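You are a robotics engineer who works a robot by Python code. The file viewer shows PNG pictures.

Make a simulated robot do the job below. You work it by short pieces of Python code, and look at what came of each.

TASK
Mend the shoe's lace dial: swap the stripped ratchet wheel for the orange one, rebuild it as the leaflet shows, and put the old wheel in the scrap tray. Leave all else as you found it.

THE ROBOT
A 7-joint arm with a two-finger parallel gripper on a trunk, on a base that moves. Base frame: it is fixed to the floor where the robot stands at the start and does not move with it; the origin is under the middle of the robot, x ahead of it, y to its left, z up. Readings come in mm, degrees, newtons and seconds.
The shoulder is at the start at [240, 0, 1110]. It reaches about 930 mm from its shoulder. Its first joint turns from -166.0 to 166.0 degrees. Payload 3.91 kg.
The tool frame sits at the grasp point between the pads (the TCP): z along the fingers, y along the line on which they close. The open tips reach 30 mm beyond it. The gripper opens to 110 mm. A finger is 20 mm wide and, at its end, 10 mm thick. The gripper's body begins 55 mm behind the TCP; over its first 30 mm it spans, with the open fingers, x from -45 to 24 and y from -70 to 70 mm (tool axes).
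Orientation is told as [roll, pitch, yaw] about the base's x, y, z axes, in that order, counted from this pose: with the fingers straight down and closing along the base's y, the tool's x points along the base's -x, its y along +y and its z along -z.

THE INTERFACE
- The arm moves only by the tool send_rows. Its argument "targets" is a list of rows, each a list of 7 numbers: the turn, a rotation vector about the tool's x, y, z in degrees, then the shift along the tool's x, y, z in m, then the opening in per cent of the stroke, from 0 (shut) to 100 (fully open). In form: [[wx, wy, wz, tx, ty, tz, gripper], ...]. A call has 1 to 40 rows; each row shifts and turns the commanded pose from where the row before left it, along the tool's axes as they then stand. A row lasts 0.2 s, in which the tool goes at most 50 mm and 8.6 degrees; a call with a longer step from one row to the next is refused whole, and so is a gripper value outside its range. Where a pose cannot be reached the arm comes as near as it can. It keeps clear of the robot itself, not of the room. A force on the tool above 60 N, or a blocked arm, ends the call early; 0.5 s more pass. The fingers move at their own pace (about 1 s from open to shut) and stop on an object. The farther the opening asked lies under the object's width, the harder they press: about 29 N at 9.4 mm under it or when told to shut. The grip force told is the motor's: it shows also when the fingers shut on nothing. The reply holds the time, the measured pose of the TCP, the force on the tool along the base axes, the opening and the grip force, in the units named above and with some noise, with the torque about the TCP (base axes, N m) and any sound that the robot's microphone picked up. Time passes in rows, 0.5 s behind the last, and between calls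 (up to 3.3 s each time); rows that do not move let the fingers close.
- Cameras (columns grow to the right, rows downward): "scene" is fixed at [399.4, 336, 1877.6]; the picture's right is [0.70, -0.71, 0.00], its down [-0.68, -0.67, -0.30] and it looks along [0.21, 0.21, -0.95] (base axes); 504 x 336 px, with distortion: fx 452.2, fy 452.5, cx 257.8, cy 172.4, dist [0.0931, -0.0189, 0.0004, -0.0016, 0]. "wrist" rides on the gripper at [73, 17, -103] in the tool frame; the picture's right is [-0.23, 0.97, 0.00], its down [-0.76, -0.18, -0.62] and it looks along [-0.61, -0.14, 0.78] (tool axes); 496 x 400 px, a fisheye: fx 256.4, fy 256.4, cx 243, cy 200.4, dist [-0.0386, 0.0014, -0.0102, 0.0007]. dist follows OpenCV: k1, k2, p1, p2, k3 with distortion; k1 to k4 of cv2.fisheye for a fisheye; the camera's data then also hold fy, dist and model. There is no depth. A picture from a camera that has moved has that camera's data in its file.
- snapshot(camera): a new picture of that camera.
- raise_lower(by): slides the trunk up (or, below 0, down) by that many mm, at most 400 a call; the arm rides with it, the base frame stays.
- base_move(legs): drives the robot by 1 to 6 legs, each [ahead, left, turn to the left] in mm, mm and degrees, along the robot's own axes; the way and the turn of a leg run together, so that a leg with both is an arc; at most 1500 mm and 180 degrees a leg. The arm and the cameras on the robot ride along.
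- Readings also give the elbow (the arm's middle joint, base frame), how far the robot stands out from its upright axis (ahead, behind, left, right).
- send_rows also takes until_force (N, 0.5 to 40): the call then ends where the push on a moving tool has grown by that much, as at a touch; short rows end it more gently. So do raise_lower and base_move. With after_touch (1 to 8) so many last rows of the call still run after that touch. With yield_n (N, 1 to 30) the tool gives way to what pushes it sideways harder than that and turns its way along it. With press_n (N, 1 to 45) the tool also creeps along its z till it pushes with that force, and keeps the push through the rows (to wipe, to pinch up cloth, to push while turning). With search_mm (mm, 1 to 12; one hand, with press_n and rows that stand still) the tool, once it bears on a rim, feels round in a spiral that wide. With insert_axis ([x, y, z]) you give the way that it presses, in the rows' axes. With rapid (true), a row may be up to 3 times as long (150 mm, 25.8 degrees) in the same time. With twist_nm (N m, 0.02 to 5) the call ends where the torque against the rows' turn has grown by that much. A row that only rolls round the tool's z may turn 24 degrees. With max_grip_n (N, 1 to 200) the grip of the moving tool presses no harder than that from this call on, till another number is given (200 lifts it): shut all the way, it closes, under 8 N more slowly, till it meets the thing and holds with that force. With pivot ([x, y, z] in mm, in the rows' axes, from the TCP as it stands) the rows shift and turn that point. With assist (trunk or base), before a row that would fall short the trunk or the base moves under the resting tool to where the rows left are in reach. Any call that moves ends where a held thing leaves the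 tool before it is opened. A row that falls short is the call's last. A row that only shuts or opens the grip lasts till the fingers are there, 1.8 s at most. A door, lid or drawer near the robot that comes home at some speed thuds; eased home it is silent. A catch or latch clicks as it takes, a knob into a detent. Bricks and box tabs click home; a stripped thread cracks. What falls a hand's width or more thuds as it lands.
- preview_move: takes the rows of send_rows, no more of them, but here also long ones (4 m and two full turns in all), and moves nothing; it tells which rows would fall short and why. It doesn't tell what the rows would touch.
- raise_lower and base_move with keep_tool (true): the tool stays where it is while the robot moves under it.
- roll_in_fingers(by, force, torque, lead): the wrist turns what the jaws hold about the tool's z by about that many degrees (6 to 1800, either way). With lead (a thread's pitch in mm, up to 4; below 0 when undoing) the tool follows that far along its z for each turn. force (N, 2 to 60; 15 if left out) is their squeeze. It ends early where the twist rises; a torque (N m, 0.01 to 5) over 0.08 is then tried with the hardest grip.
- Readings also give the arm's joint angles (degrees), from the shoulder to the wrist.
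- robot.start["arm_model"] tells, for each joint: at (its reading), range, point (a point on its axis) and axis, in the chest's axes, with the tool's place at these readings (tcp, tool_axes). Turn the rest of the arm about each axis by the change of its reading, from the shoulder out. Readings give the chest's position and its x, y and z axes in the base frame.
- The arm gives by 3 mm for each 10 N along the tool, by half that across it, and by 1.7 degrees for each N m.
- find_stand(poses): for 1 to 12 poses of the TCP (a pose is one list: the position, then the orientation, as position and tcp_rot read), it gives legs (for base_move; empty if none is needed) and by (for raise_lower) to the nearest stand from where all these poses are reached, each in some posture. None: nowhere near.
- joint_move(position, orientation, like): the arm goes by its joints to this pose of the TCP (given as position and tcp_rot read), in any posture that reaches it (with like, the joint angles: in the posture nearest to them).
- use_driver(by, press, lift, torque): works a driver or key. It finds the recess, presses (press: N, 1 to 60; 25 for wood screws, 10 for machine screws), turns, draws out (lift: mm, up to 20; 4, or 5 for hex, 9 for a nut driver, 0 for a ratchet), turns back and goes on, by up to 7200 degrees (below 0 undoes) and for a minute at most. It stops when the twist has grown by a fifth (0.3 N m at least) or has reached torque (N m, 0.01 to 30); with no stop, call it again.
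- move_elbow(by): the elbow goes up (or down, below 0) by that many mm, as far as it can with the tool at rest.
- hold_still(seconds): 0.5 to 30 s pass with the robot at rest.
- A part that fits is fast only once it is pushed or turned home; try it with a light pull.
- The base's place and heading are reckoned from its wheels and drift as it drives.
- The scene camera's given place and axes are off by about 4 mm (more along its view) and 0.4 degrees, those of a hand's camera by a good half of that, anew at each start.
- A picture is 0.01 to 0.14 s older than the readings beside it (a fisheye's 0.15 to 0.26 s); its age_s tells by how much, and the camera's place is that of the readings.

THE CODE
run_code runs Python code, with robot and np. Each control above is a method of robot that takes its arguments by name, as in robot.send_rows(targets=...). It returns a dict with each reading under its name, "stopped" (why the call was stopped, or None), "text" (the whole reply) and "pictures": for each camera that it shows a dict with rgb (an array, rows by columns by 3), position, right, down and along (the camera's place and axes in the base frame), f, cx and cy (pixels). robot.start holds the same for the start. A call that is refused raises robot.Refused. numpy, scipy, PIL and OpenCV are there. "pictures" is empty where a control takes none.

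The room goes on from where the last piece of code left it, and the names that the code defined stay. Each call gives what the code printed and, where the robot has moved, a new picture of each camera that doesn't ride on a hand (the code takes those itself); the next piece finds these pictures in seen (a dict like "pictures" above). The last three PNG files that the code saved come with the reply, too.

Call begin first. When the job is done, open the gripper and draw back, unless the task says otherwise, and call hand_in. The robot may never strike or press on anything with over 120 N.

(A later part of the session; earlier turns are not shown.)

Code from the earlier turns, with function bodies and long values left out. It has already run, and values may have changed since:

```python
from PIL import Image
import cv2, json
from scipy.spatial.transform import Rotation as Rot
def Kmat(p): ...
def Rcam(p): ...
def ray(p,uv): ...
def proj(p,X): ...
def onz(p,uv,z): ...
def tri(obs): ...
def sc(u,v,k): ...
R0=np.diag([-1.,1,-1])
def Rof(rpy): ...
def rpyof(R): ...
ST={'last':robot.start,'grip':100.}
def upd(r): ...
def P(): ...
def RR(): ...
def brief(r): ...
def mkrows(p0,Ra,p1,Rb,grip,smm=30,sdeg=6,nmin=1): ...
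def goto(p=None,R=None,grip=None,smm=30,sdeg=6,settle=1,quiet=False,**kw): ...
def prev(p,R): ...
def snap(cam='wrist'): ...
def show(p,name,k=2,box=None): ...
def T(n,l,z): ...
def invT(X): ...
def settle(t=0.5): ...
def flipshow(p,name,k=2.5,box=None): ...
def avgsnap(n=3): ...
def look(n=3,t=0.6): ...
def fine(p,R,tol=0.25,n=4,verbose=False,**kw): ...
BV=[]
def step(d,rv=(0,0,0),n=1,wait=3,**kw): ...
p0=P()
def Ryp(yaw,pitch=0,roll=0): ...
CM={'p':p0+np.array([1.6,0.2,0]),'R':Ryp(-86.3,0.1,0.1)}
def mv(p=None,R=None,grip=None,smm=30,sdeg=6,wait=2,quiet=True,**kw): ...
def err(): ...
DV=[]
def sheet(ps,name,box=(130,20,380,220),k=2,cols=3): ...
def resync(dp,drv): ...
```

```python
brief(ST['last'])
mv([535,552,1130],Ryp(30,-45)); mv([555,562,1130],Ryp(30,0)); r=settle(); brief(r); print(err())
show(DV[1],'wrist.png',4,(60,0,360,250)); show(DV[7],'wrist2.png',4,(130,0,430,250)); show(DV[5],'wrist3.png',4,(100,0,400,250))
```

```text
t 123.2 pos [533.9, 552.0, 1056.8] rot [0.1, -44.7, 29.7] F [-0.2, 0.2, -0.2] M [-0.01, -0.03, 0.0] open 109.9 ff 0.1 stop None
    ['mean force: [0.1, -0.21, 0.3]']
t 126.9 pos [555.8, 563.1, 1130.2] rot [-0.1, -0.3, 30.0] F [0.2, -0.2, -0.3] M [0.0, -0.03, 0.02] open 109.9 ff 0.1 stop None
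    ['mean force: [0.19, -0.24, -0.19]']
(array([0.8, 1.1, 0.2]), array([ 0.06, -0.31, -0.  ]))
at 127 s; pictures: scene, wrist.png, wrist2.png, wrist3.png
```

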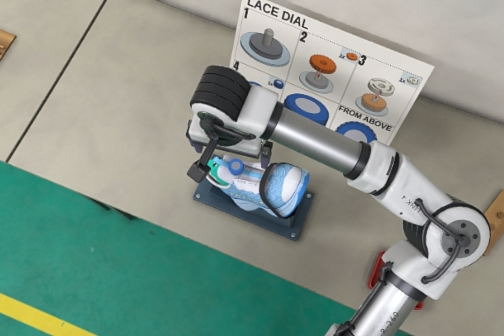

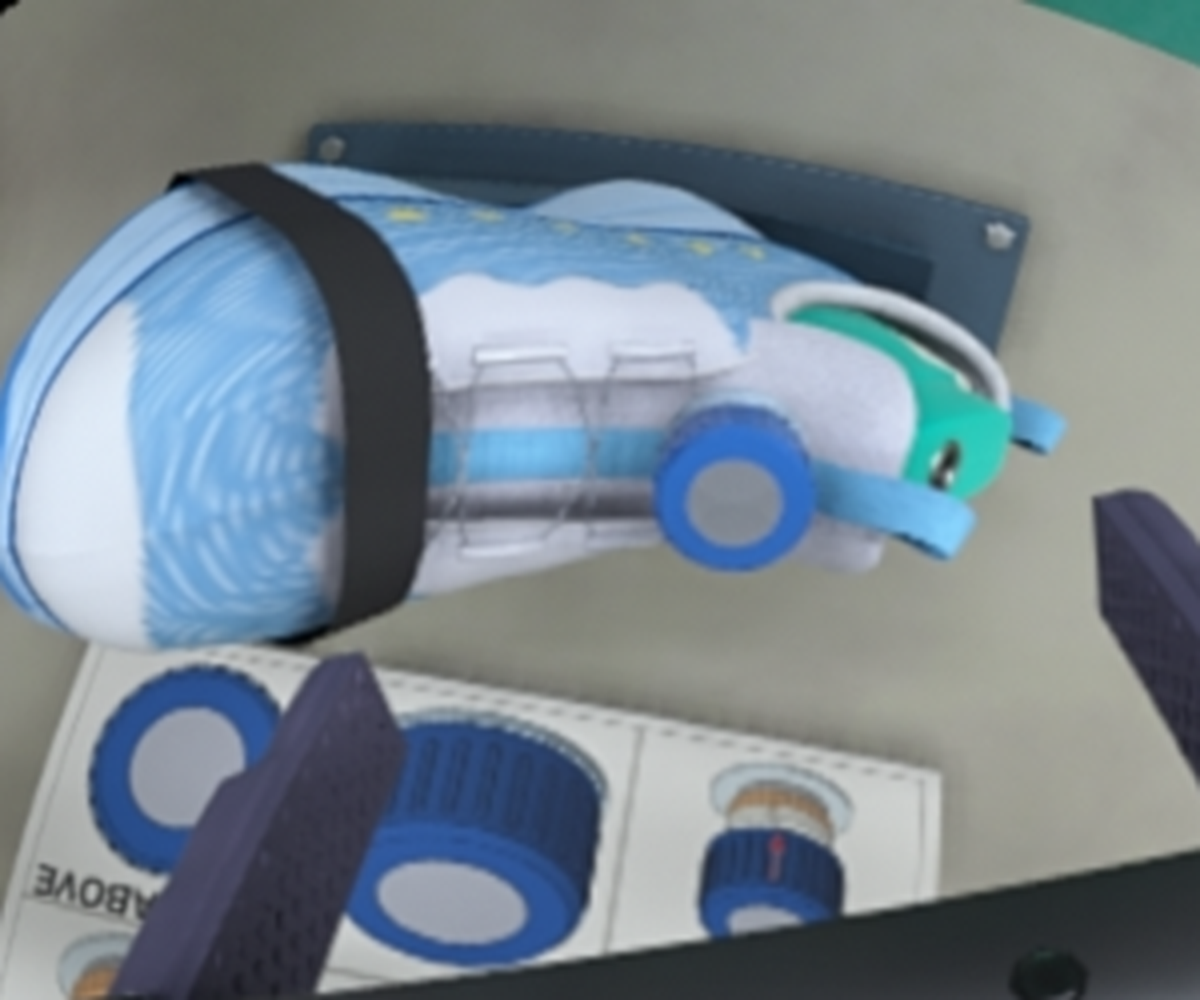

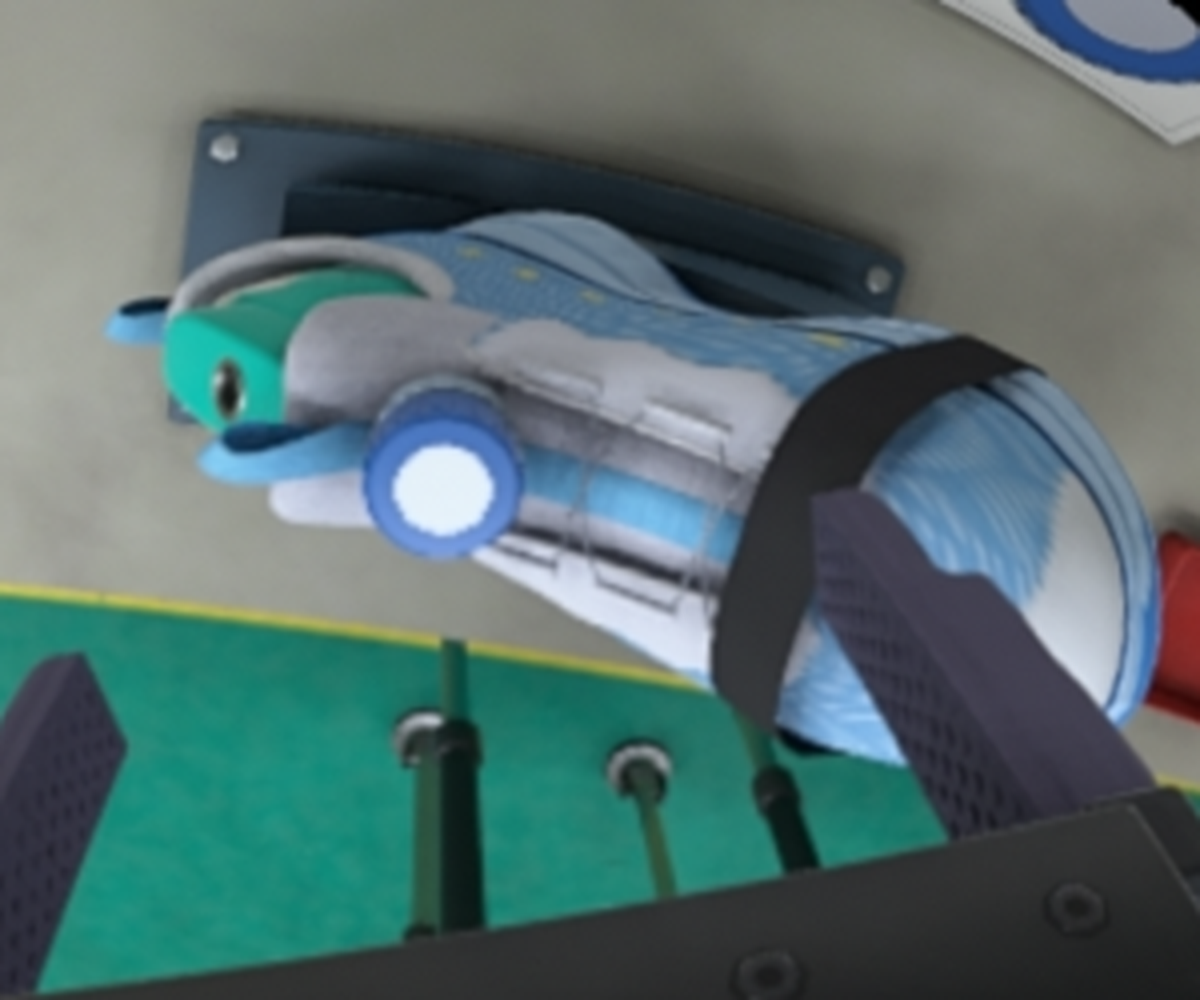

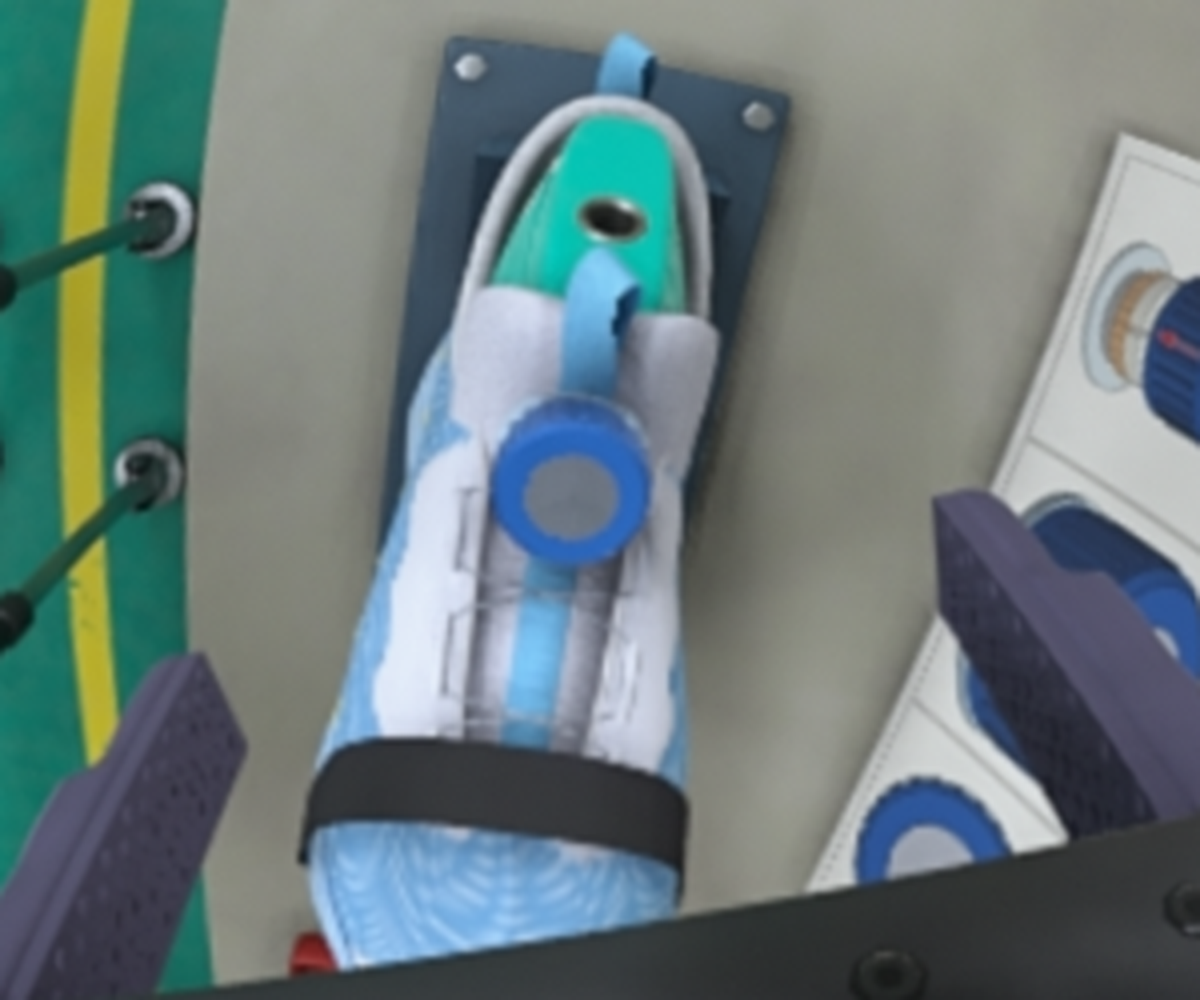

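```python
from scipy.ndimage import map_coordinates, gaussian_filter, gaussian_filter1d
from scipy.optimize import least_squares
for p in DV[:3]+BV[:2]:
    print(p['R'].T@(p['position']-p['tcp']), (p['R'].T@Rcam(p)).ravel())
CAL={'x':np.zeros(6)}
def cal(p,x=None):
    x=CAL['x'] if x is None else x
    q=dict(p); R=p['R']
    q['position']=np.array(p['position'])+R@x[:3]
    Rc=R@Rot.from_rotvec(x[3:6],degrees=True).as_matrix()@R.T@Rcam(p)
    q['right'],q['down'],q['along']=Rc.T
    return q
def basis(nrm):
    nrm=np.array(nrm,float); nrm/=np.linalg.norm(nrm)
    u=np.array([1.,0,0]); u-=nrm*(u@nrm); u/=np.linalg.norm(u); return u,np.cross(nrm,u),nrm
def circ(c,r,nrm=(0,0,1),n=60,a=None):
    u,v,_=basis(nrm); a=np.linspace(0,2*np.pi,n,endpoint=False) if a is None else a
    return np.array(c)+r*(np.outer(np.cos(a),u)+np.outer(np.sin(a),v))
def edges(q,chan,c,r,nrm=(0,0,1),span=3,sign=0,n=48,a=None,minc=0):
    # sub-pixel edge points along radial lines of a circle
    a=np.linspace(0,2*np.pi,n,endpoint=False) if a is None else a
    rs=np.linspace(r-span,r+span,61); out=[];aa=[]
    UV=np.array([proj(q,circ(c,rr,nrm,a=a)) for rr in rs])
    V=map_coordinates(chan,[UV[...,1],UV[...,0]],order=3,mode='nearest')
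    G=gaussian_filter1d(V,2.5,axis=0,order=1,mode='nearest')
    G=np.abs(G) if sign==0 else G*sign
    for j in range(len(a)):
        i=int(np.argmax(G[:,j]))
        if i<3 or i>57 or G[i,j]<=minc: continue
        g0,g1,g2=G[i-1:i+2,j]; t=0.5*(g0-g2)/(g0-2*g1+g2)
        out.append(UV[i,j]+t*(UV[i+1,j]-UV[i-1,j])/2); aa.append(a[j])
    return np.array(out)
def radres(q,uv,c,r,nrm):
    u,v,nn=basis(nrm); d=ray(q,uv); o=q['position']
    X=o+d*(((np.array(c)-o)@nn)/(d@nn))[:,None]
    D=X-c; rr=np.linalg.norm(D,axis=1)
    # pixel distance to the nearest radial point
    Y=c+D*(r/rr)[:,None]
    return np.sign(rr-r)*np.linalg.norm(proj(q,Y)-uv,axis=1)
def blueness(p):
    f=p['rgb'].astype(float); return (f[...,2]-f[...,0])/(f[...,2]+f[...,0]+10)
def redch(p): return p['rgb'][...,0].astype(float)
c0=np.array([563,567,1001.]); E=[]
for p in DV:
    # coarse centre: search for best disc match
    ch=blueness(p); best=None
    for dx in np.arange(-8,8.1,1):
        for dy in np.arange(-8,8.1,1):
            c=c0+[dx,dy,0]
            a=proj(p,circ(c,7,n=24)); b=proj(p,circ(c,12,n=24))
            s_=map_coordinates(ch,[b[:,1],b[:,0]],order=1).mean()-map_coordinates(ch,[a[:,1],a[:,0]],order=1).mean()
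            if best is None or s_>best[0]: best=(s_,c)
    e=edges(p,redch(p),best[1],9.3,span=3,sign=-1); E.append(e); print(best[1],len(e))
def resid(z):
    x=z[:6];c=z[6:9];r=z[9];nrm=[z[10],z[11],1]
    return np.concatenate([radres(cal(p,x),e,c,r,nrm) for p,e in zip(DV,E)]+[x[:3]/2*0.5,x[3:]/0.25*0.5])
sol=least_squares(resid,np.r_[np.zeros(6),c0,9.3,0,0],loss='soft_l1',f_scale=0.5)
print(sol.x, np.degrees(sol.x[10:12]), np.sqrt(np.mean(sol.fun**2)))
z=sol.x
for p,e in zip(DV,E):
    q=cal(p,z[:6]); s2=least_squares(lambda y: radres(q,e,z[6:9]+[y[0],y[1],0],y[2],[z[10],z[11],1]),[0,0,z[9]],loss='soft_l1',f_scale=.3)
    print(s2.x,np.round(np.sqrt(np.mean(s2.fun**2)),2))
```

```text
[ 73.01  15.67 -99.88] [-0.23 -0.76 -0.61  0.97 -0.18 -0.14 -0.   -0.62  0.78]
[  73.18   16.65 -100.77] [-0.23 -0.76 -0.61  0.97 -0.18 -0.14  0.   -0.62  0.78]
[  73.87   16.44 -100.99] [-0.23 -0.76 -0.61  0.97 -0.18 -0.14  0.   -0.62  0.78]
[  73.19   16.88 -100.  ] [-0.23 -0.76 -0.61  0.97 -0.18 -0.14  0.   -0.62  0.78]
[  71.93   18.51 -101.79] [-0.22 -0.76 -0.61  0.97 -0.17 -0.14  0.   -0.62  0.78]
[ 563.  570. 1001.] 48
[ 564.  568. 1001.] 48
[ 566.  568. 1001.] 48
[ 564.  567. 1001.] 48
[ 562.  572. 1001.] 48
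[ 564.  571. 1001.] 48
[ 564.  572. 1001.] 48
[ 566.  571. 1001.] 48
[ 566.  572. 1001.] 48
[ 568.  570. 1001.] 48
[ 567.  569. 1001.] 48
[ 565.  569. 1001.] 48
[ 565.  570. 1001.] 48
[ 569.  570. 1001.] 48
[  -5.61   -1.36    3.61   -0.37    0.      0.15  565.12  569.59 1007.49
    8.89    0.      0.01] [0.27 0.3 ] 0.5490706896729757
[-0.04  0.5   8.85] 0.18
[ 0.17 -0.05  8.85] 0.09
[ 0.08 -0.03  8.83] 0.1
[-0.1  -0.03  8.84] 0.18
[-0.24  0.44  9.  ] 0.16
[0.39 0.75 8.93] 0.17
[-0.64  0.31  8.77] 0.13
[-0.6  -0.72  9.  ] 0.2
[-0.42 -0.23  9.06] 0.08
[0.1  0.18 9.01] 0.09
[ 0.31 -0.6   8.86] 0.11
[ 0.69 -0.14  8.77] 0.13
[-0.44  0.1   8.77] 0.12
[ 0.64 -0.41  8.94] 0.21
at 127 s; pictures: none, as the robot has not moved
```

```python
allv=DV+BV
offs=np.array([p['R'].T@(p['position']-p['tcp']) for p in allv])
Rm=[Rot.from_matrix(p['R'].T@Rcam(p)) for p in allv]
Rmean=Rot.concatenate(Rm).mean()
for p,o,r_ in zip(allv,offs,Rm): print(p['tcp'],rpyof(p['R']),o,p['R']@(o-[73,17,-103]),(r_*Rmean.inv()).as_rotvec(degrees=True))
OFF=offs.mean(0);RM=Rmean.as_matrix()
def calB(p,x):
    q=dict(p);R=p['R']
    q['position']=p['tcp']+R@(np.array([73,17,-103.])+x[:3])
    q['right'],q['down'],q['along']=(R@Rot.from_rotvec(x[3:6],degrees=True).as_matrix()@RM).T
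    return q
for fn in (cal,calB):
    def resid(z):
        x=z[:6];c=z[6:9];r=z[9];nrm=[z[10],z[11],1]
        return np.concatenate([radres(fn(p,x),e,c,r,nrm) for p,e in zip(DV,E)]+[x[:3]/2*0.5,x[3:]/0.25*0.5])
    sol=least_squares(resid,np.r_[np.zeros(6),c0,9.3,0,0],loss='soft_l1',f_scale=0.5)
    print(sol.x, np.degrees(sol.x[10:12]), np.sqrt(np.mean(sol.fun**2)))
    z=sol.x
    for p,e in zip(DV,E):
        q=fn(p,z[:6]); s2=least_squares(lambda y: radres(q,e,z[6:9]+[y[0],y[1],0],y[2],[z[10],z[11],1]),[0,0,z[9]],loss='soft_l1',f_scale=.3)
        print('  ',s2.x,np.round(np.sqrt(np.mean(s2.fun**2)),2))
```

```text
[ 564.   569.3 1088.8] [-0.2 -0.1 -0.3] [ 73.01  15.67 -99.88] [-0.01 -1.34 -3.11] [-0.08 -0.08  0.02]
[ 565.   569.3 1086.5] [-0.1  0.2 45. ] [  73.18   16.65 -100.77] [ 0.11 -0.38 -2.22] [-0.01  0.03  0.21]
[ 563.6  569.  1086.7] [ 0.2  0.2 89.6] [  73.87   16.44 -100.99] [ 0.55 -0.88 -2.01] [ 0.1  -0.01 -0.06]
[ 564.5  568.7 1158. ] [ 0.   0.2 45.2] [  73.12   17.37 -100.55] [-0.35  0.16 -2.45] [ 0.03 -0.06 -0.  ]
[ 564.8  569.3 1157.3] [ -0.2  -0.2 -45.1] [  72.44   17.41 -101.71] [ 0.69 -0.12 -1.28] [-0.04  0.02  0.13]
[ 564.3  570.8 1089.4] [ -0.2  -0.2 -45.1] [  73.43   17.97 -102.62] [ 0.39  0.98 -0.38] [-0.01  0.05  0.12]
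[ 563.8  568.4 1088.2] [  0.1   0.  -90.1] [  71.73   16.65 -100.17] [-0.35 -1.27 -2.83] [-0.02 -0.07  0.03]
[ 563.7  568.9 1088.4] [   0.2   -0.2 -135.2] [  72.69   18.48 -100.79] [ 0.82 -1.28 -2.2 ] [ 0.11 -0.02 -0.09]
[ 565.5  568.2 1158.5] [   0.2   -0.2 -135.2] [  71.48   17.29 -101.99] [-0.88 -1.28 -1.  ] [ 0.11  0.16 -0.11]
[ 565.2  568.6 1158.6] [  0.1   0.1 159.7] [  73.11   17.77 -101.84] [-0.16 -0.76 -1.16] [-0.05 -0.04 -0.06]
[ 563.   567.5 1087.8] [  0.1   0.1 159.7] [  74.06   18.9  -100.34] [ 0.34 -2.16 -2.66] [-0.07 -0.02 -0.13]
[ 563.   567.3 1074.1] [  0.  -20.   29.9] [  73.1    15.87 -100.99] [ 1.08 -0.68 -1.92] [-0.04 -0.01  0.05]
[ 564.9  569.3 1063.9] [ -0.  -40.   30.3] [  73.86   16.55 -101.27] [ 0.62 -0.16 -1.88] [ 0.03  0.02 -0.04]
[ 533.9  552.  1056.8] [  0.1 -44.7  29.7] [  71.01   15.64 -101.61] [2.76 0.   0.41] [-0.09 -0.14  0.01]
[890.6  90.  891.6] [0.  0.  3.1] [  73.19   16.88 -100.  ] [-0.19 -0.13 -3.  ] [-0.02  0.05 -0.04]
[897.9  90.5 889.9] [  0.2   0.2 -86.3] [  71.93   18.51 -101.79] [ 1.58 -0.96 -1.21] [ 0.03  0.06 -0.17]
[884.9  89.6 880.7] [  0.2 -20.  -86.5] [  73.64   17.24 -101.87] [ 0.23  0.23 -1.28] [ 0.04  0.06 -0.03]
[884.   85.5 867.3] [  0.  -40.  -86.4] [  74.05   17.82 -102.21] [ 0.8   0.35 -1.28] [ 0.04 -0.18 -0.05]
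[919.7  83.8 868.3] [  0.  -40.  -86.4] [  75.01   18.67 -102.23] [ 1.6   1.15 -1.88] [-0.04 -0.07  0.02]
[895.2  90.3 890.3] [ -0.1  -0.4 -86.2] [  72.21   18.5  -102.14] [ 1.54 -0.69 -0.86] [0.06 0.18 0.09]
[881.3  89.4 885.7] [   0.     0.1 -176.4] [  72.24   15.56 -101.27] [-0.84  1.39 -1.73] [-0.08  0.05  0.11]
[  -5.61   -1.36    3.61   -0.37    0.      0.15  565.12  569.59 1007.49
    8.89    0.      0.01] [0.27 0.3 ] 0.5490706896729757
   [-0.04  0.5   8.85] 0.18
   [ 0.17 -0.05  8.85] 0.09
   [ 0.08 -0.03  8.83] 0.1
   [-0.1  -0.03  8.84] 0.18
   [-0.24  0.44  9.  ] 0.16
   [0.39 0.75 8.93] 0.17
   [-0.64  0.31  8.77] 0.13
   [-0.6  -0.72  9.  ] 0.2
   [-0.42 -0.23  9.06] 0.08
   [0.1  0.18 9.01] 0.09
   [ 0.31 -0.6   8.86] 0.11
   [ 0.69 -0.14  8.77] 0.13
   [-0.44  0.1   8.77] 0.12
   [ 0.64 -0.41  8.94] 0.21
[   8.26    0.34   -1.48   -0.26   -2.09   -0.16  564.96  570.51 1000.41
    9.72   -0.02   -0.01] [-1.3 -0.7] 0.6275436227903597
   [0.18 0.99 9.77] 0.2
   [-0.02 -0.2   9.73] 0.09
   [-0.7  -0.21  9.71] 0.12
   [ 0.25 -0.39  9.47] 0.18
   [-0.15 -0.23  9.64] 0.18
   [ 0.13 -0.49  9.77] 0.17
   [0.05 1.11 9.76] 0.13
   [-0.74 -0.38 10.01] 0.22
   [ 0.56 -1.03  9.75] 0.12
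   [ 0.25 -0.06  9.66] 0.11
   [0.46 1.23 9.83] 0.11
   [0.07 0.01 9.65] 0.14
   [-0.01  0.06  9.67] 0.13
   [-0.06 -0.11  9.73] 0.21
at 127 s; pictures: none, as the robot has not moved
```

```python
mv([565,570,1130],Ryp(-55)); mv([565,570,1070],Ryp(-55))
rng=np.random.default_rng(0)
XV=[];XE=[]
cD=np.array([565,570,1003.])
def discfit(p):
    ch=blueness(p); best=None
    for dx in np.arange(-6,6.1,1):
        for dy in np.arange(-6,6.1,1):
            c=cD+[dx,dy,0]
            a=proj(p,circ(c,7,n=24)); b=proj(p,circ(c,12,n=24))
            s_=map_coordinates(ch,[b[:,1],b[:,0]],order=1).mean()-map_coordinates(ch,[a[:,1],a[:,0]],order=1).mean()
            if best is None or s_>best[0]: best=(s_,c)
    return edges(p,redch(p),best[1],9.3,span=3,sign=-1)
for i in range(16):
    mv(np.array([565,570,1070])+rng.normal(size=3)*(1.0 if i<10 else 4),Ryp(-55))
    p=look(); p['cmd']=CM['p'].copy(); p['q']=ST['last']['joint angles']; XV.append(p); XE.append(discfit(p))
def centre(q,e,z=1003):
    s2=least_squares(lambda y: radres(q,e,np.array([y[0],y[1],z]),y[2],[0,0,1]),[565,570,9.3],loss='soft_l1',f_scale=.3); return s2.x
ra=[];rb=[];rc=[]
for p,e in zip(XV,XE):
    a=centre(p,e); b=centre(calB(p,np.zeros(6)),e)
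    pc=dict(p);pc['tcp']=p['cmd'];pc['R']=Ryp(-55); c=centre(calB(pc,np.zeros(6)),e)
    ra.append(a);rb.append(b);rc.append(c)
    print(p['tcp']-p['cmd'],p['position']-(p['tcp']+p['R']@[73,17,-103]),a,b,c)
print(np.std(ra,0),np.std(rb,0),np.std(rc,0))
show(XV[-1],'wrist.png',2)
```

```text
[-1.43 -0.67 -1.44] [-0.   -0.69 -3.2 ] [561.67 571.58   9.18] [562.41 570.86   9.36] [563.9  570.98   9.44]
[0.2  0.54 0.24] [-0.3  -0.29 -1.5 ] [562.66 571.73   9.24] [563.36 570.81   9.34] [562.97 570.39   9.32]
[-1.    0.15 -1.9 ] [ 0.8  -0.49 -0.1 ] [562.77 571.82   9.22] [562.05 571.7    9.24] [563.17 570.79   9.34]
[-0.43 -1.28 -1.64] [ 1.    0.41 -0.4 ] [563.3  571.47   9.27] [562.39 570.5    9.3 ] [562.93 571.15   9.39]
[ 1.03 -0.28 -1.85] [ 0.3  -1.79 -0.7 ] [562.69 570.8    9.22] [562.69 571.97   9.27] [561.81 571.54   9.37]
[-0.87 -1.36 -0.28] [ 1.1  -0.49 -2.1 ] [562.76 570.12   9.18] [561.92 569.32   9.3 ] [562.67 570.59   9.32]
[-0.61  0.46 -1.27] [ 0.7  -0.49 -1.8 ] [562.81 572.58   9.19] [562.15 572.06   9.3 ] [562.79 571.11   9.37]
[ 0.43 -0.83 -1.35] [ 0.8   0.01 -0.7 ] [563.03 571.54   9.25] [562.62 570.78   9.3 ] [562.21 571.1    9.37]
[-1.3  -0.09 -0.76] [ 2.7  -1.39 -2.  ] [563.99 570.73   9.21] [561.21 571.33   9.32] [562.46 571.15   9.36]
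[ 0.42  1.06 -1.52] [ 1.5  -2.29 -1.1 ] [564.12 570.75   9.24] [562.42 572.28   9.31] [562.07 570.64   9.39]
[ 1.04 -0.16 -1.06] [ 0.5  -1.49 -1.1 ] [563.43 571.13   9.19] [563.01 571.86   9.26] [561.99 571.63   9.31]
[ 0.44 -0.16 -1.22] [ 1.   -0.89 -0.4 ] [564.11 571.25   9.27] [563.06 572.04   9.28] [562.63 571.74   9.35]
[-0.38  0.02  0.56] [ 0.4   0.01 -2.8 ] [563.6  572.83   9.16] [563.66 571.33   9.32] [563.77 571.56   9.29]
[ 0.13 -0.66 -0.06] [-0.2  -1.79 -1.8 ] [562.43 569.77   9.2 ] [562.64 570.83   9.3 ] [562.34 571.49   9.3 ]
[ 0.02  0.47 -1.06] [ 0.6  -0.49 -0.4 ] [563.14 570.97   9.22] [562.5  570.65   9.26] [562.45 569.74   9.32]
[-0.34  0.57 -1.14] [ 0.8   1.51 -1.5 ] [562.77 573.02   9.2 ] [562.01 570.38   9.29] [562.35 569.36   9.35]
[0.64 0.87 0.03] [0.58 0.77 0.03] [0.57 0.65 0.04]
at 152 s; pictures: scene, wrist.png
```

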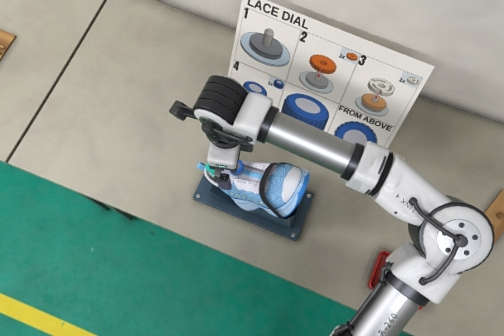

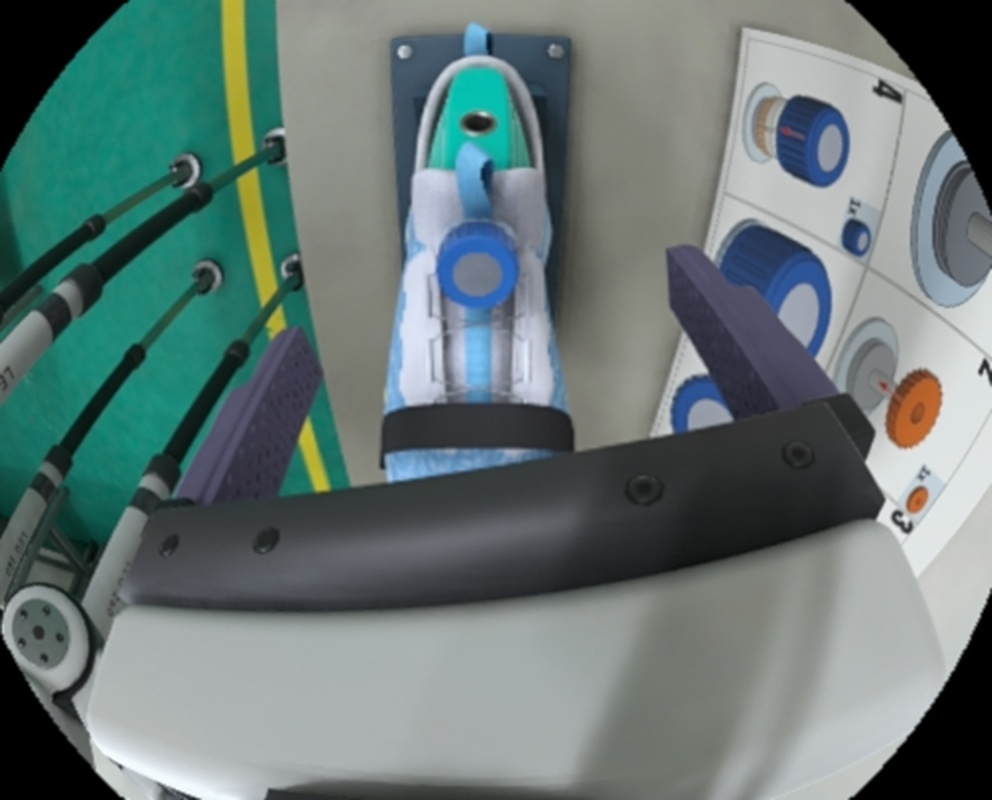

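```python
resync([-0.1,-0.1,-1.0],[0,0,0])
mv([565,570,1110],Ryp(-55)); mv(T(800,560,1110),Ryp(-55))
FV=[]
for g in (100,50,25,0):
    mv(grip=g,wait=8); p=look(4); FV.append(p); print(g,p['open'],ST['last']['finger_force'])
def marks(p,pts,name,k=4,box=(130,100,380,280),col=(255,0,0)):
    im=np.array(Image.fromarray(p['rgb']).crop(box).resize(((box[2]-box[0])*k,(box[3]-box[1])*k),Image.LANCZOS))
    for uv in np.reshape(pts,(-1,2)):
        cv2.circle(im,(int(round((uv[0]-box[0]+.5)*k-.5)),int(round((uv[1]-box[1]+.5)*k-.5))),1,col,-1)
    if name: Image.fromarray(im).save(name)
    return im
def toolcam(x=None):
    x=CAL['x'] if x is None else x
    q=dict(XV[0]); q['position']=np.array([73,17,-103.])+x[:3]
    q['right'],q['down'],q['along']=(Rot.from_rotvec(x[3:6],degrees=True).as_matrix()@RM).T
    return q
for i,nm in ((1,'wrist.png'),(2,'wrist2.png'),(3,'wrist3.png')):
    h=FV[i]['open']/2
    pts=[[x,s_*(h+t),z] for x in (-10,10) for s_ in (-1,1) for t in (0,10) for z in (30,)]+[[0,0,0],[0,0,30]]
    marks(FV[i],proj(toolcam(),pts),nm,5)
```

```text
100 109.9 0.0
50 55.0 0.0
25 27.2 0.0
0 0.0 21.5
at 167 s; pictures: scene, wrist.png, wrist2.png, wrist3.png
```

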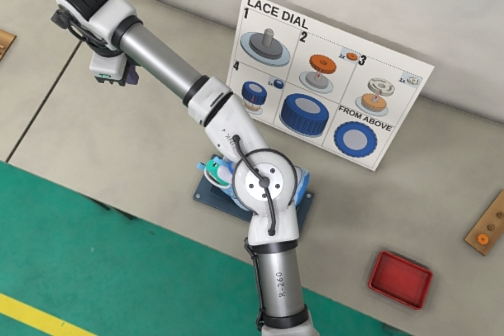

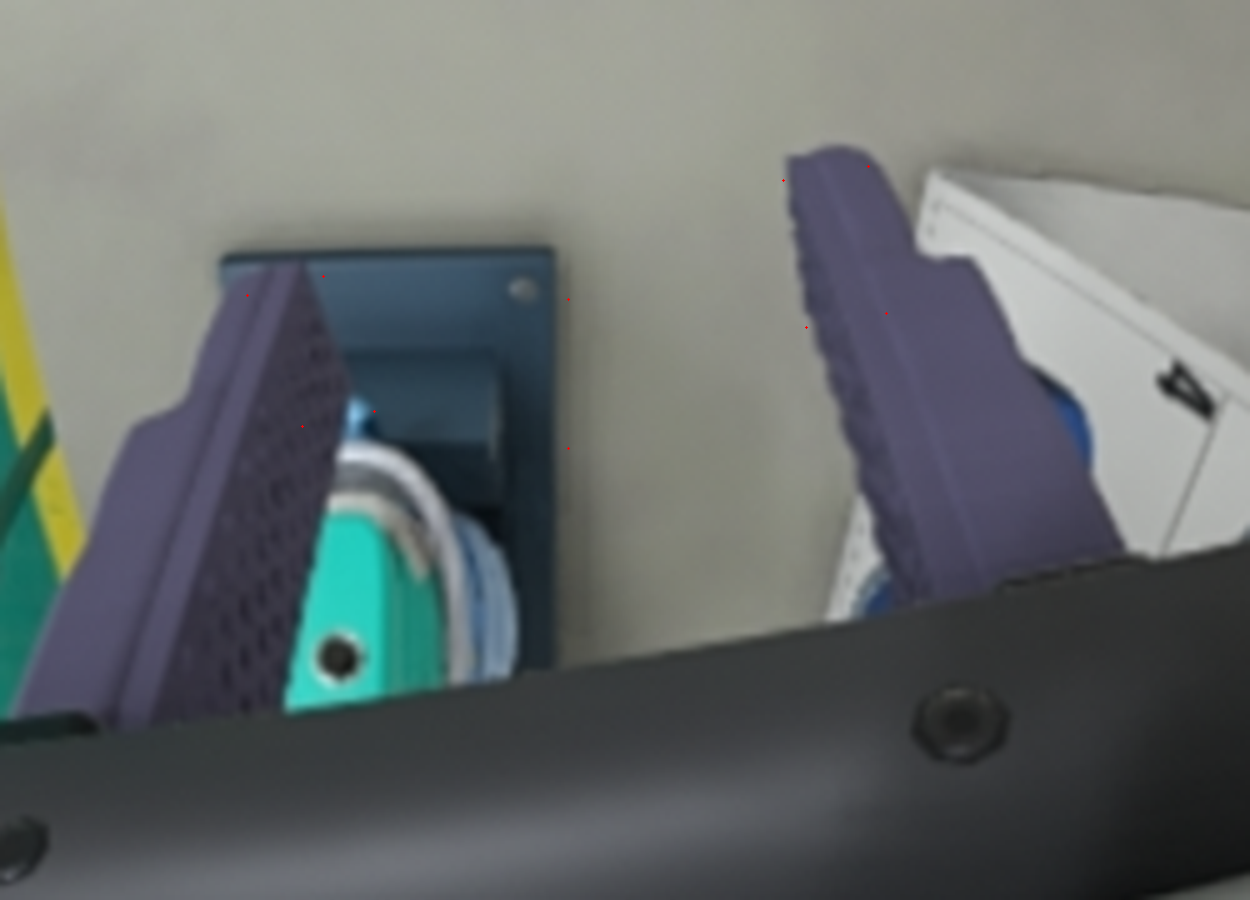

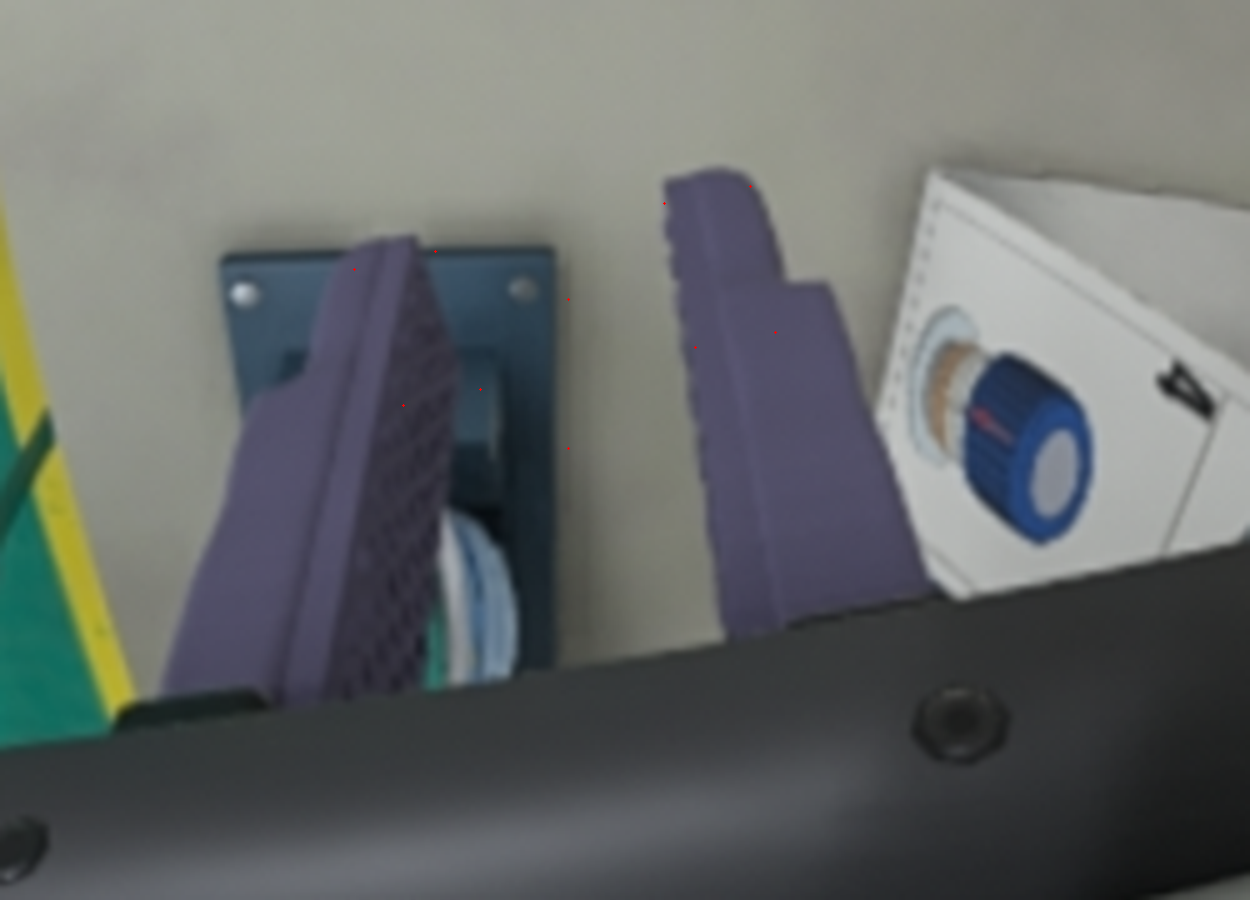

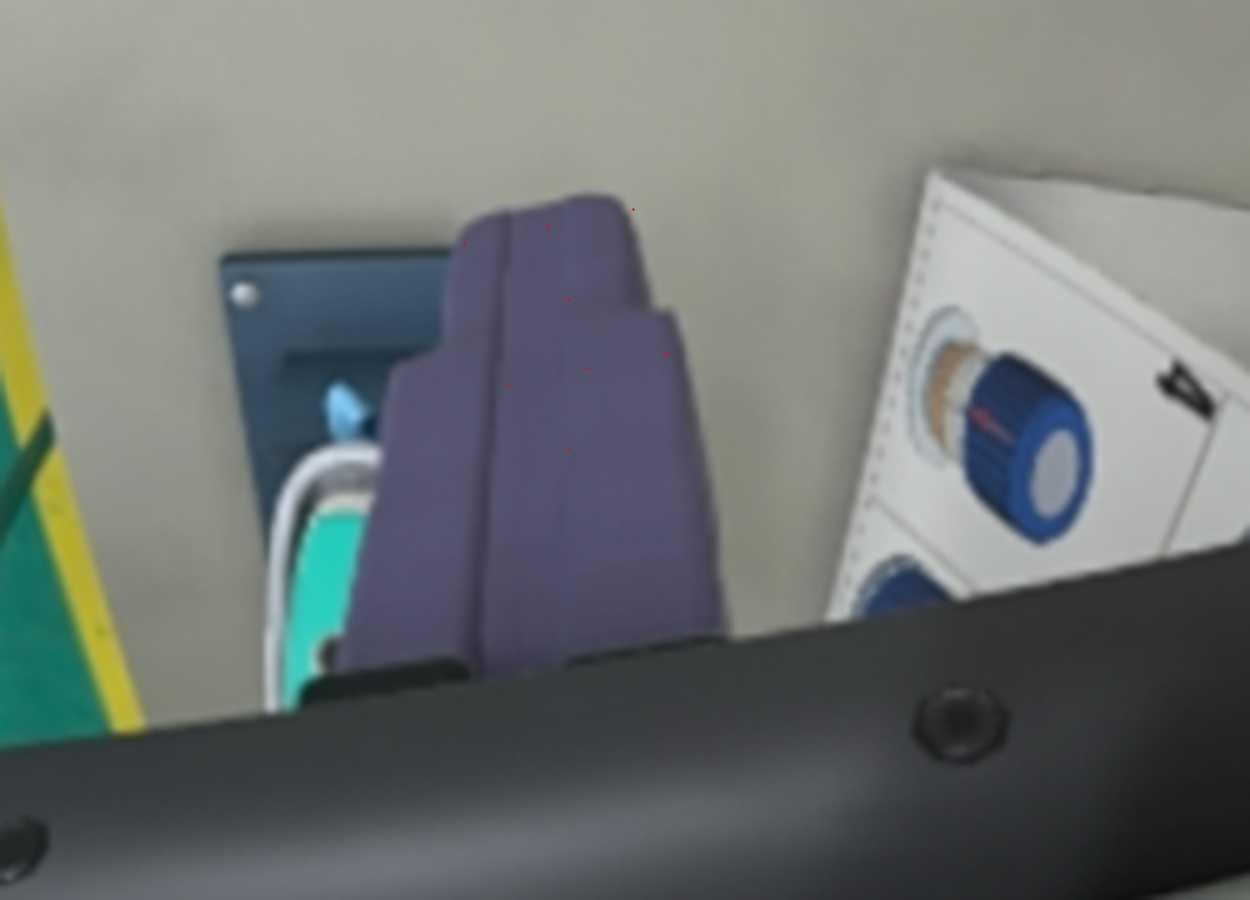

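```python
def b5(u,v,k=5,box=(130,100)): return np.array([(u+.5)/k-.5+box[0],(v+.5)/k-.5+box[1]])
FC=[(55.0,+1,+1,b5(787,157)),(55.0,+1,-1,b5(303,260)),(55.0,-1,-1,b5(352,393)),
    (27.2,+1,+1,b5(665,180)),(27.2,+1,-1,b5(415,235)),(27.2,-1,-1,b5(458,370)),
    (109.9,+1,+1,np.array(sc(667,248,2))),(109.9,-1,+1,np.array(sc(670,307,2))),(109.9,+1,-1,np.array(sc(301,325,2))),(109.9,-1,-1,np.array(sc(323,373,2)))]
NOM=np.array([73,17,-103.])
def avgpose(p):
    Ra=Rcam(p)@RM.T; ta=p['position']-Ra@NOM+np.array([-0.5,0.5,1.5])
    R=Rot.from_matrix([Ra,p['R']]).mean().as_matrix()
    return (ta+p['tcp'])/2,R
def cam(p,x=None,pose=None):
    x=CAL['x'] if x is None else x
    if pose is None:
        if 'ap' not in p: p['ap']=avgpose(p)
        pose=p['ap']
    t,R=pose
    q=dict(p); q['position']=t+R@(NOM+x[:3])
    q['right'],q['down'],q['along']=(R@Rot.from_rotvec(x[3:6],degrees=True).as_matrix()@RM).T
    return q
VV=DV+XV[::3]; EE=E+XE[::3]
for p in VV: p['ap']=avgpose(p)
def fres(x,f):
    q=toolcam(x)
    return np.concatenate([proj(q,[sx*f[0],sy*(o/2+f[1]),f[2]])-uv for o,sx,sy,uv in FC])
def resid(z,wf=1):
    x=z[:6];c=z[6:9];r=z[9];nrm=[z[10],z[11],1];f=z[12:15];dp=z[15:].reshape(-1,3)
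    out=[radres(cam(p,x,(p['ap'][0]+d,p['ap'][1])),e[::2],c,r,nrm)/0.3 for p,e,d in zip(VV,EE,dp)]
    return np.concatenate(out+[dp.ravel()/0.55,x[:3]/2,x[3:]/0.25,fres(x,f)/0.5*wf,(f-[10,0,30])/[0.5,0.5,0.5]])
for wf in (0,1):
    sol=least_squares(resid,np.r_[np.zeros(6),565,570,1003,9.3,0,0,10,0,30,np.zeros(3*len(VV))],args=(wf,),loss='soft_l1',f_scale=2)
    z=sol.x; print(z[:15],np.degrees(z[10:12])); cov=np.linalg.pinv(sol.jac.T@sol.jac); print(np.sqrt(np.diag(cov))[:15],np.degrees(np.sqrt(np.diag(cov))[10:12]))
    print(fres(z[:6],z[12:15])); print(z[15:].reshape(-1,3).std(0))
```

```text
[  -1.43    0.34   -1.45   -0.12   -0.34   -0.01  564.73  570.4  1006.09
    9.28   -0.     -0.     10.      0.     30.  ] [-0.09 -0.19]
[0.98 0.64 1.25 0.16 0.18 0.23 0.16 0.16 0.81 0.08 0.01 0.   0.5  0.5
 0.5 ] [0.3  0.29]
[-2.82  0.13  2.43 -1.    2.82 -0.73 -2.17  0.    2.15 -1.26  2.59 -0.53
 -3.55 -0.03 -3.14 -0.21  2.57 -1.26  3.37 -0.35]
[0.47 0.39 0.35]
[  -2.56    0.09    0.32   -0.1    -0.24   -0.11  564.74  570.41 1006.36
    9.17    0.     -0.      9.73    1.21   29.77] [ 0.01 -0.15]
[0.57 0.42 0.75 0.12 0.14 0.14 0.15 0.15 0.5  0.05 0.   0.   0.12 0.19
 0.45] [0.28 0.27]
[-0.05  0.24 -0.13  0.05  0.2  -0.09  0.26  0.09 -0.2  -0.25  0.2   0.08
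 -0.3   0.17 -0.14 -0.39 -0.22 -0.17  0.47  0.32]
[0.47 0.39 0.37]
at 167 s; pictures: none, as the robot has not moved
```

```python
CAL['x']=z[:6].copy(); DC=z[6:9].copy()
for p,d in zip(VV,z[15:].reshape(-1,3)): p['ap']=(p['ap'][0]+d,p['ap'][1])
def zoom(q,c,half=40,k=10,pts=None,cols=None):
    uv=proj(q,c); box=(int(uv[0])-half,int(uv[1])-half,int(uv[0])+half,int(uv[1])+half)
    im=np.array(Image.fromarray(q['rgb']).crop(box).resize((2*half*k,2*half*k),Image.BICUBIC))
    cols=cols or [(255,0,0),(0,255,0),(255,255,0),(255,0,255),(0,255,255),(255,128,0),(255,255,255)]
    for i,X in enumerate(pts or []):
        for u in np.reshape(proj(q,X),(-1,2)):
            cv2.circle(im,(int(round((u[0]-box[0]+.5)*k-.5)),int(round((u[1]-box[1]+.5)*k-.5))),1,cols[i%len(cols)],-1)
    return im
def save(ims,name,cols=None):
    cols=cols or len(ims); h=max(i.shape[0] for i in ims); w=max(i.shape[1] for i in ims)
    S=np.zeros((h*((len(ims)+cols-1)//cols),w*cols,3),np.uint8)
    for i,im in enumerate(ims): S[(i//cols)*h:(i//cols)*h+im.shape[0],(i%cols)*w:(i%cols)*w+im.shape[1]]=im
    Image.fromarray(S).save(name)
Z=np.array([0,0,1.])
pts=[circ(DC,9.17),circ(DC-2*Z,16),circ(DC-18*Z,16),circ(DC-24*Z,16)]
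save([zoom(cam(DV[i]),DC-9*Z,40,9,pts) for i in (11,12,13,5)],'wrist.png',2)
def obs(p,u,v,k,box): return (cam(p),b5(u,v,k,box))
print('loop tip',tri([obs(DV[1],968,525,4,(60,0)),obs(DV[7],205,455,4,(130,0)),obs(DV[13],735,300,3,(60,0)),obs(DV[12],737,215,3,(60,0))]))
print('last hole',tri([obs(DV[1],947,470,4,(60,0)),obs(DV[7],228,390,4,(130,0)),obs(DV[5],611,218,4,(100,0))]))
print('strap near-edge middle',tri([obs(DV[1],431,455,4,(60,0)),obs(DV[7],738,540,4,(130,0)),obs(DV[5],525,748,4,(100,0))]))
print('strap far-edge middle',tri([obs(DV[1],345,465,4,(60,0)),obs(DV[5],515,828,4,(100,0))]))
print('lace cross',tri([obs(DV[1],597,455,4,(60,0)),obs(DV[7],583,487,4,(130,0)),obs(DV[5],545,600,4,(100,0))]))
print('toe cap',tri([obs(DV[1],20,500,4,(60,0)),obs(DV[7],1120,630,4,(130,0))]))
```

```text
loop tip (array([545.08, 614.03, 998.72]), [0.26, 0.4, 0.43, 0.41])
last hole (array([545.59, 617.91, 958.93]), [0.36, 0.47, 0.15])
strap near-edge middle (array([ 587.19,  514.18, 1004.34]), [1.33, 0.63, 1.45])
strap far-edge middle (array([ 591.69,  501.08, 1016.46]), [1.68, 1.68])
lace cross (array([575.38, 543.39, 992.6 ]), [1.1, 0.83, 1.24])
toe cap (array([ 630.01,  431.17, 1016.64]), [0.26, 0.26])
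at 167 s; pictures: wrist.png
```

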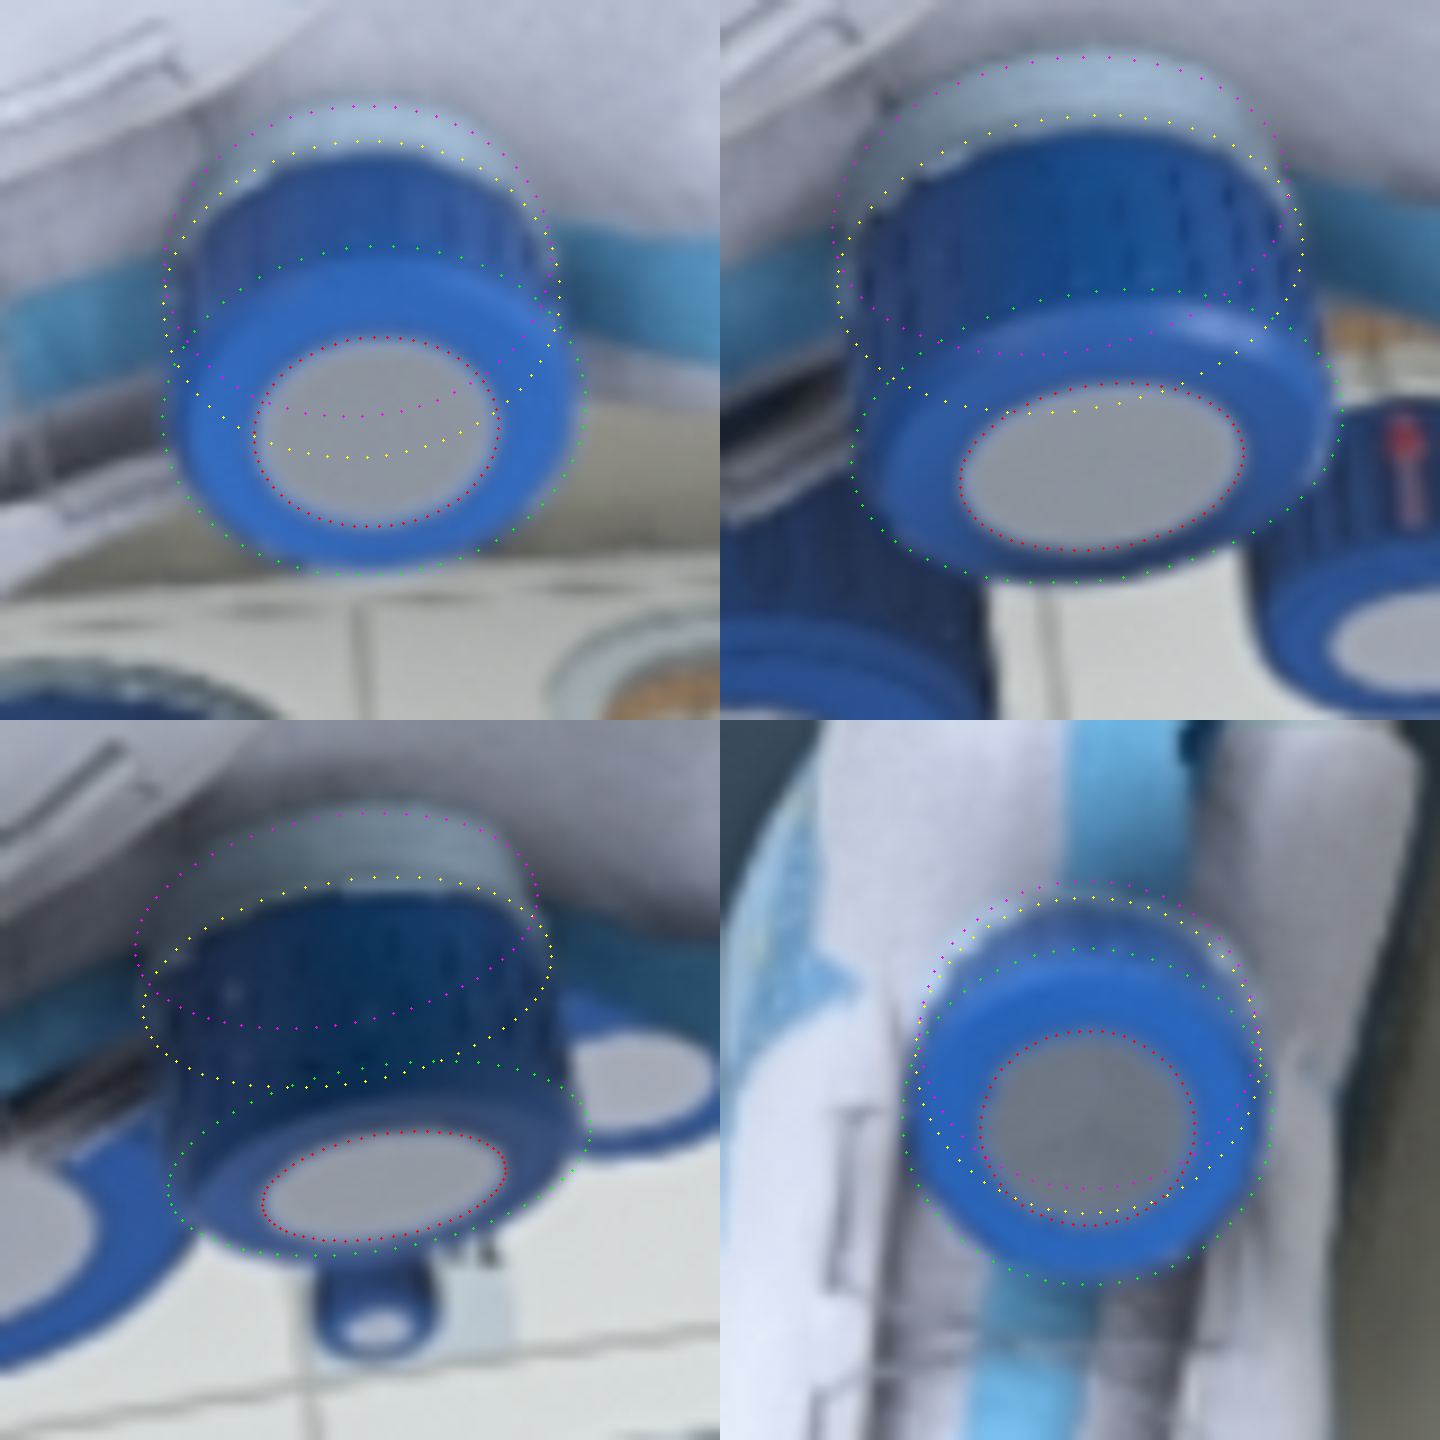

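```python
YD=-66.
def fitcirc(q,chan,c,r,span=2.5,sign=0,a=None,fixr=True,fixz=False,it=2,n=48,zs=None):
    c=np.array(c,float); c_in=c.copy(); rr=r
    for k in range(it):
        e=edges(q,chan,c,rr,span=span if k==0 else min(span,1.5),sign=sign,a=a,n=n)
        def f(y):
            cc=np.array([y[0],y[1],c_in[2] if fixz else y[2]])
            o=radres(q,e,cc,r if fixr else y[3],[0,0,1])
            return np.r_[o,(y[2]-c_in[2])*(0.3/zs if zs else 1e-4),(y[3]-r)*1e-4]
        s_=least_squares(f,np.r_[c,rr],loss='cauchy',f_scale=.3)
        c=np.array([s_.x[0],s_.x[1],c_in[2] if fixz else s_.x[2]]); rr=r if fixr else s_.x[3]
    return c,rr,float(np.median(np.abs(s_.fun[:-2]))),len(e)
def caprel(p,c=None,a=None):
    q=cam(p); c,rr,res,n=fitcirc(q,redch(p),DC if c is None else c,9.17,sign=-1,a=a)
    return c-p['ap'][0],res,n
def lift(by,**kw):
    r=upd(robot.raise_lower(by=float(by),**kw))
    if not r['stopped']: CM['p']=CM['p']+[0,0,by]
    return r
mv(grip=45,wait=2)
mv([DC[0],DC[1],1110],Ryp(YD)); mv([DC[0],DC[1],1065],Ryp(YD))
p=look(); print(caprel(p),err(),ST['last']['trunk travel left (down, up)'])
for by in (-5,-5,-5,5,10):
    r=lift(by); p=look(); print(by,caprel(p),err(),r['chest position'],r['joint angles'])
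print(r['text'])
show(p,'wrist.png',4,(130,60,380,260))
```

```text
(array([ -0.73,   0.77, -58.3 ]), 0.07735332328092867, 48) (array([ 0.56, -2.51, -1.8 ]), array([0.05, 0.13, 0.  ])) [-625.0, 57.0]
-5 (array([ -0.88,   1.02, -52.31]), 0.10123547035247209, 48) (array([ 0.46, -2.41, -0.9 ]), array([0.05, 0.13, 0.  ])) [229.7, 161.3, 1106.5] [24.5, 110.8, -80.1, 110.4, -67.1, 91.4, -3.9]
-5 (array([ -0.73,   0.88, -47.88]), 0.08922301810744353, 48) (array([ 0.36, -0.21, -1.3 ]), array([0.05, 0.13, 0.  ])) [230.3, 161.7, 1102.8] [24.5, 110.8, -80.2, 110.5, -67.2, 91.3, -3.9]
-5 (array([ -0.69,   0.42, -43.45]), 0.10985216657253798, 48) (array([ 0.36, -1.81, -1.1 ]), array([0.05, 0.13, 0.  ])) [229.5, 160.7, 1094.3] [24.5, 111.0, -80.0, 110.3, -66.9, 91.4, -4.0]
5 (array([ -0.7 ,   0.6 , -48.45]), 0.08712990735789325, 48) (array([ 0.16, -1.01, -1.  ]), array([0.05, 0.13, 0.  ])) [230.4, 161.1, 1099.8] [24.5, 110.9, -80.0, 110.3, -67.0, 91.5, -3.9]
10 (array([ -0.59,   0.76, -57.72]), 0.08426363571871678, 48) (array([ 0.16, -1.81, -1.2 ]), array([0.05, 0.13, 0.  ])) [230.0, 162.7, 1108.7] [24.5, 111.2, -79.9, 110.1, -66.6, 91.5, -4.1]
t: 178.9
position: [565.2, 568.6, 1063.5]
tcp_rot: [-0.1, 0.1, -66.0]
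ft_force: [0.9, -0.1, 0.6]
moment: [0.02, -0.01, -0.02]
opening: 49.7
finger_force: 0.0
joint angles: [24.5, 111.2, -79.9, 110.1, -66.6, 91.5, -4.1]
elbow: [658.5, 222.5, 1241.9]
trunk travel left (down, up): [-625.0, 57.0]
robot x, y, heading: [99.1, 109.7, 21.9]
stands out: [661.0, 340.0, 352.0, 340.0]
chest position: [230.0, 162.7, 1108.7]
chest axes: [[0.9268, 0.3754, -0.0002], [-0.3754, 0.9268, 0.0], [0.0002, 0.0001, 1.0]]
at 180 s; pictures: scene, wrist.png
```

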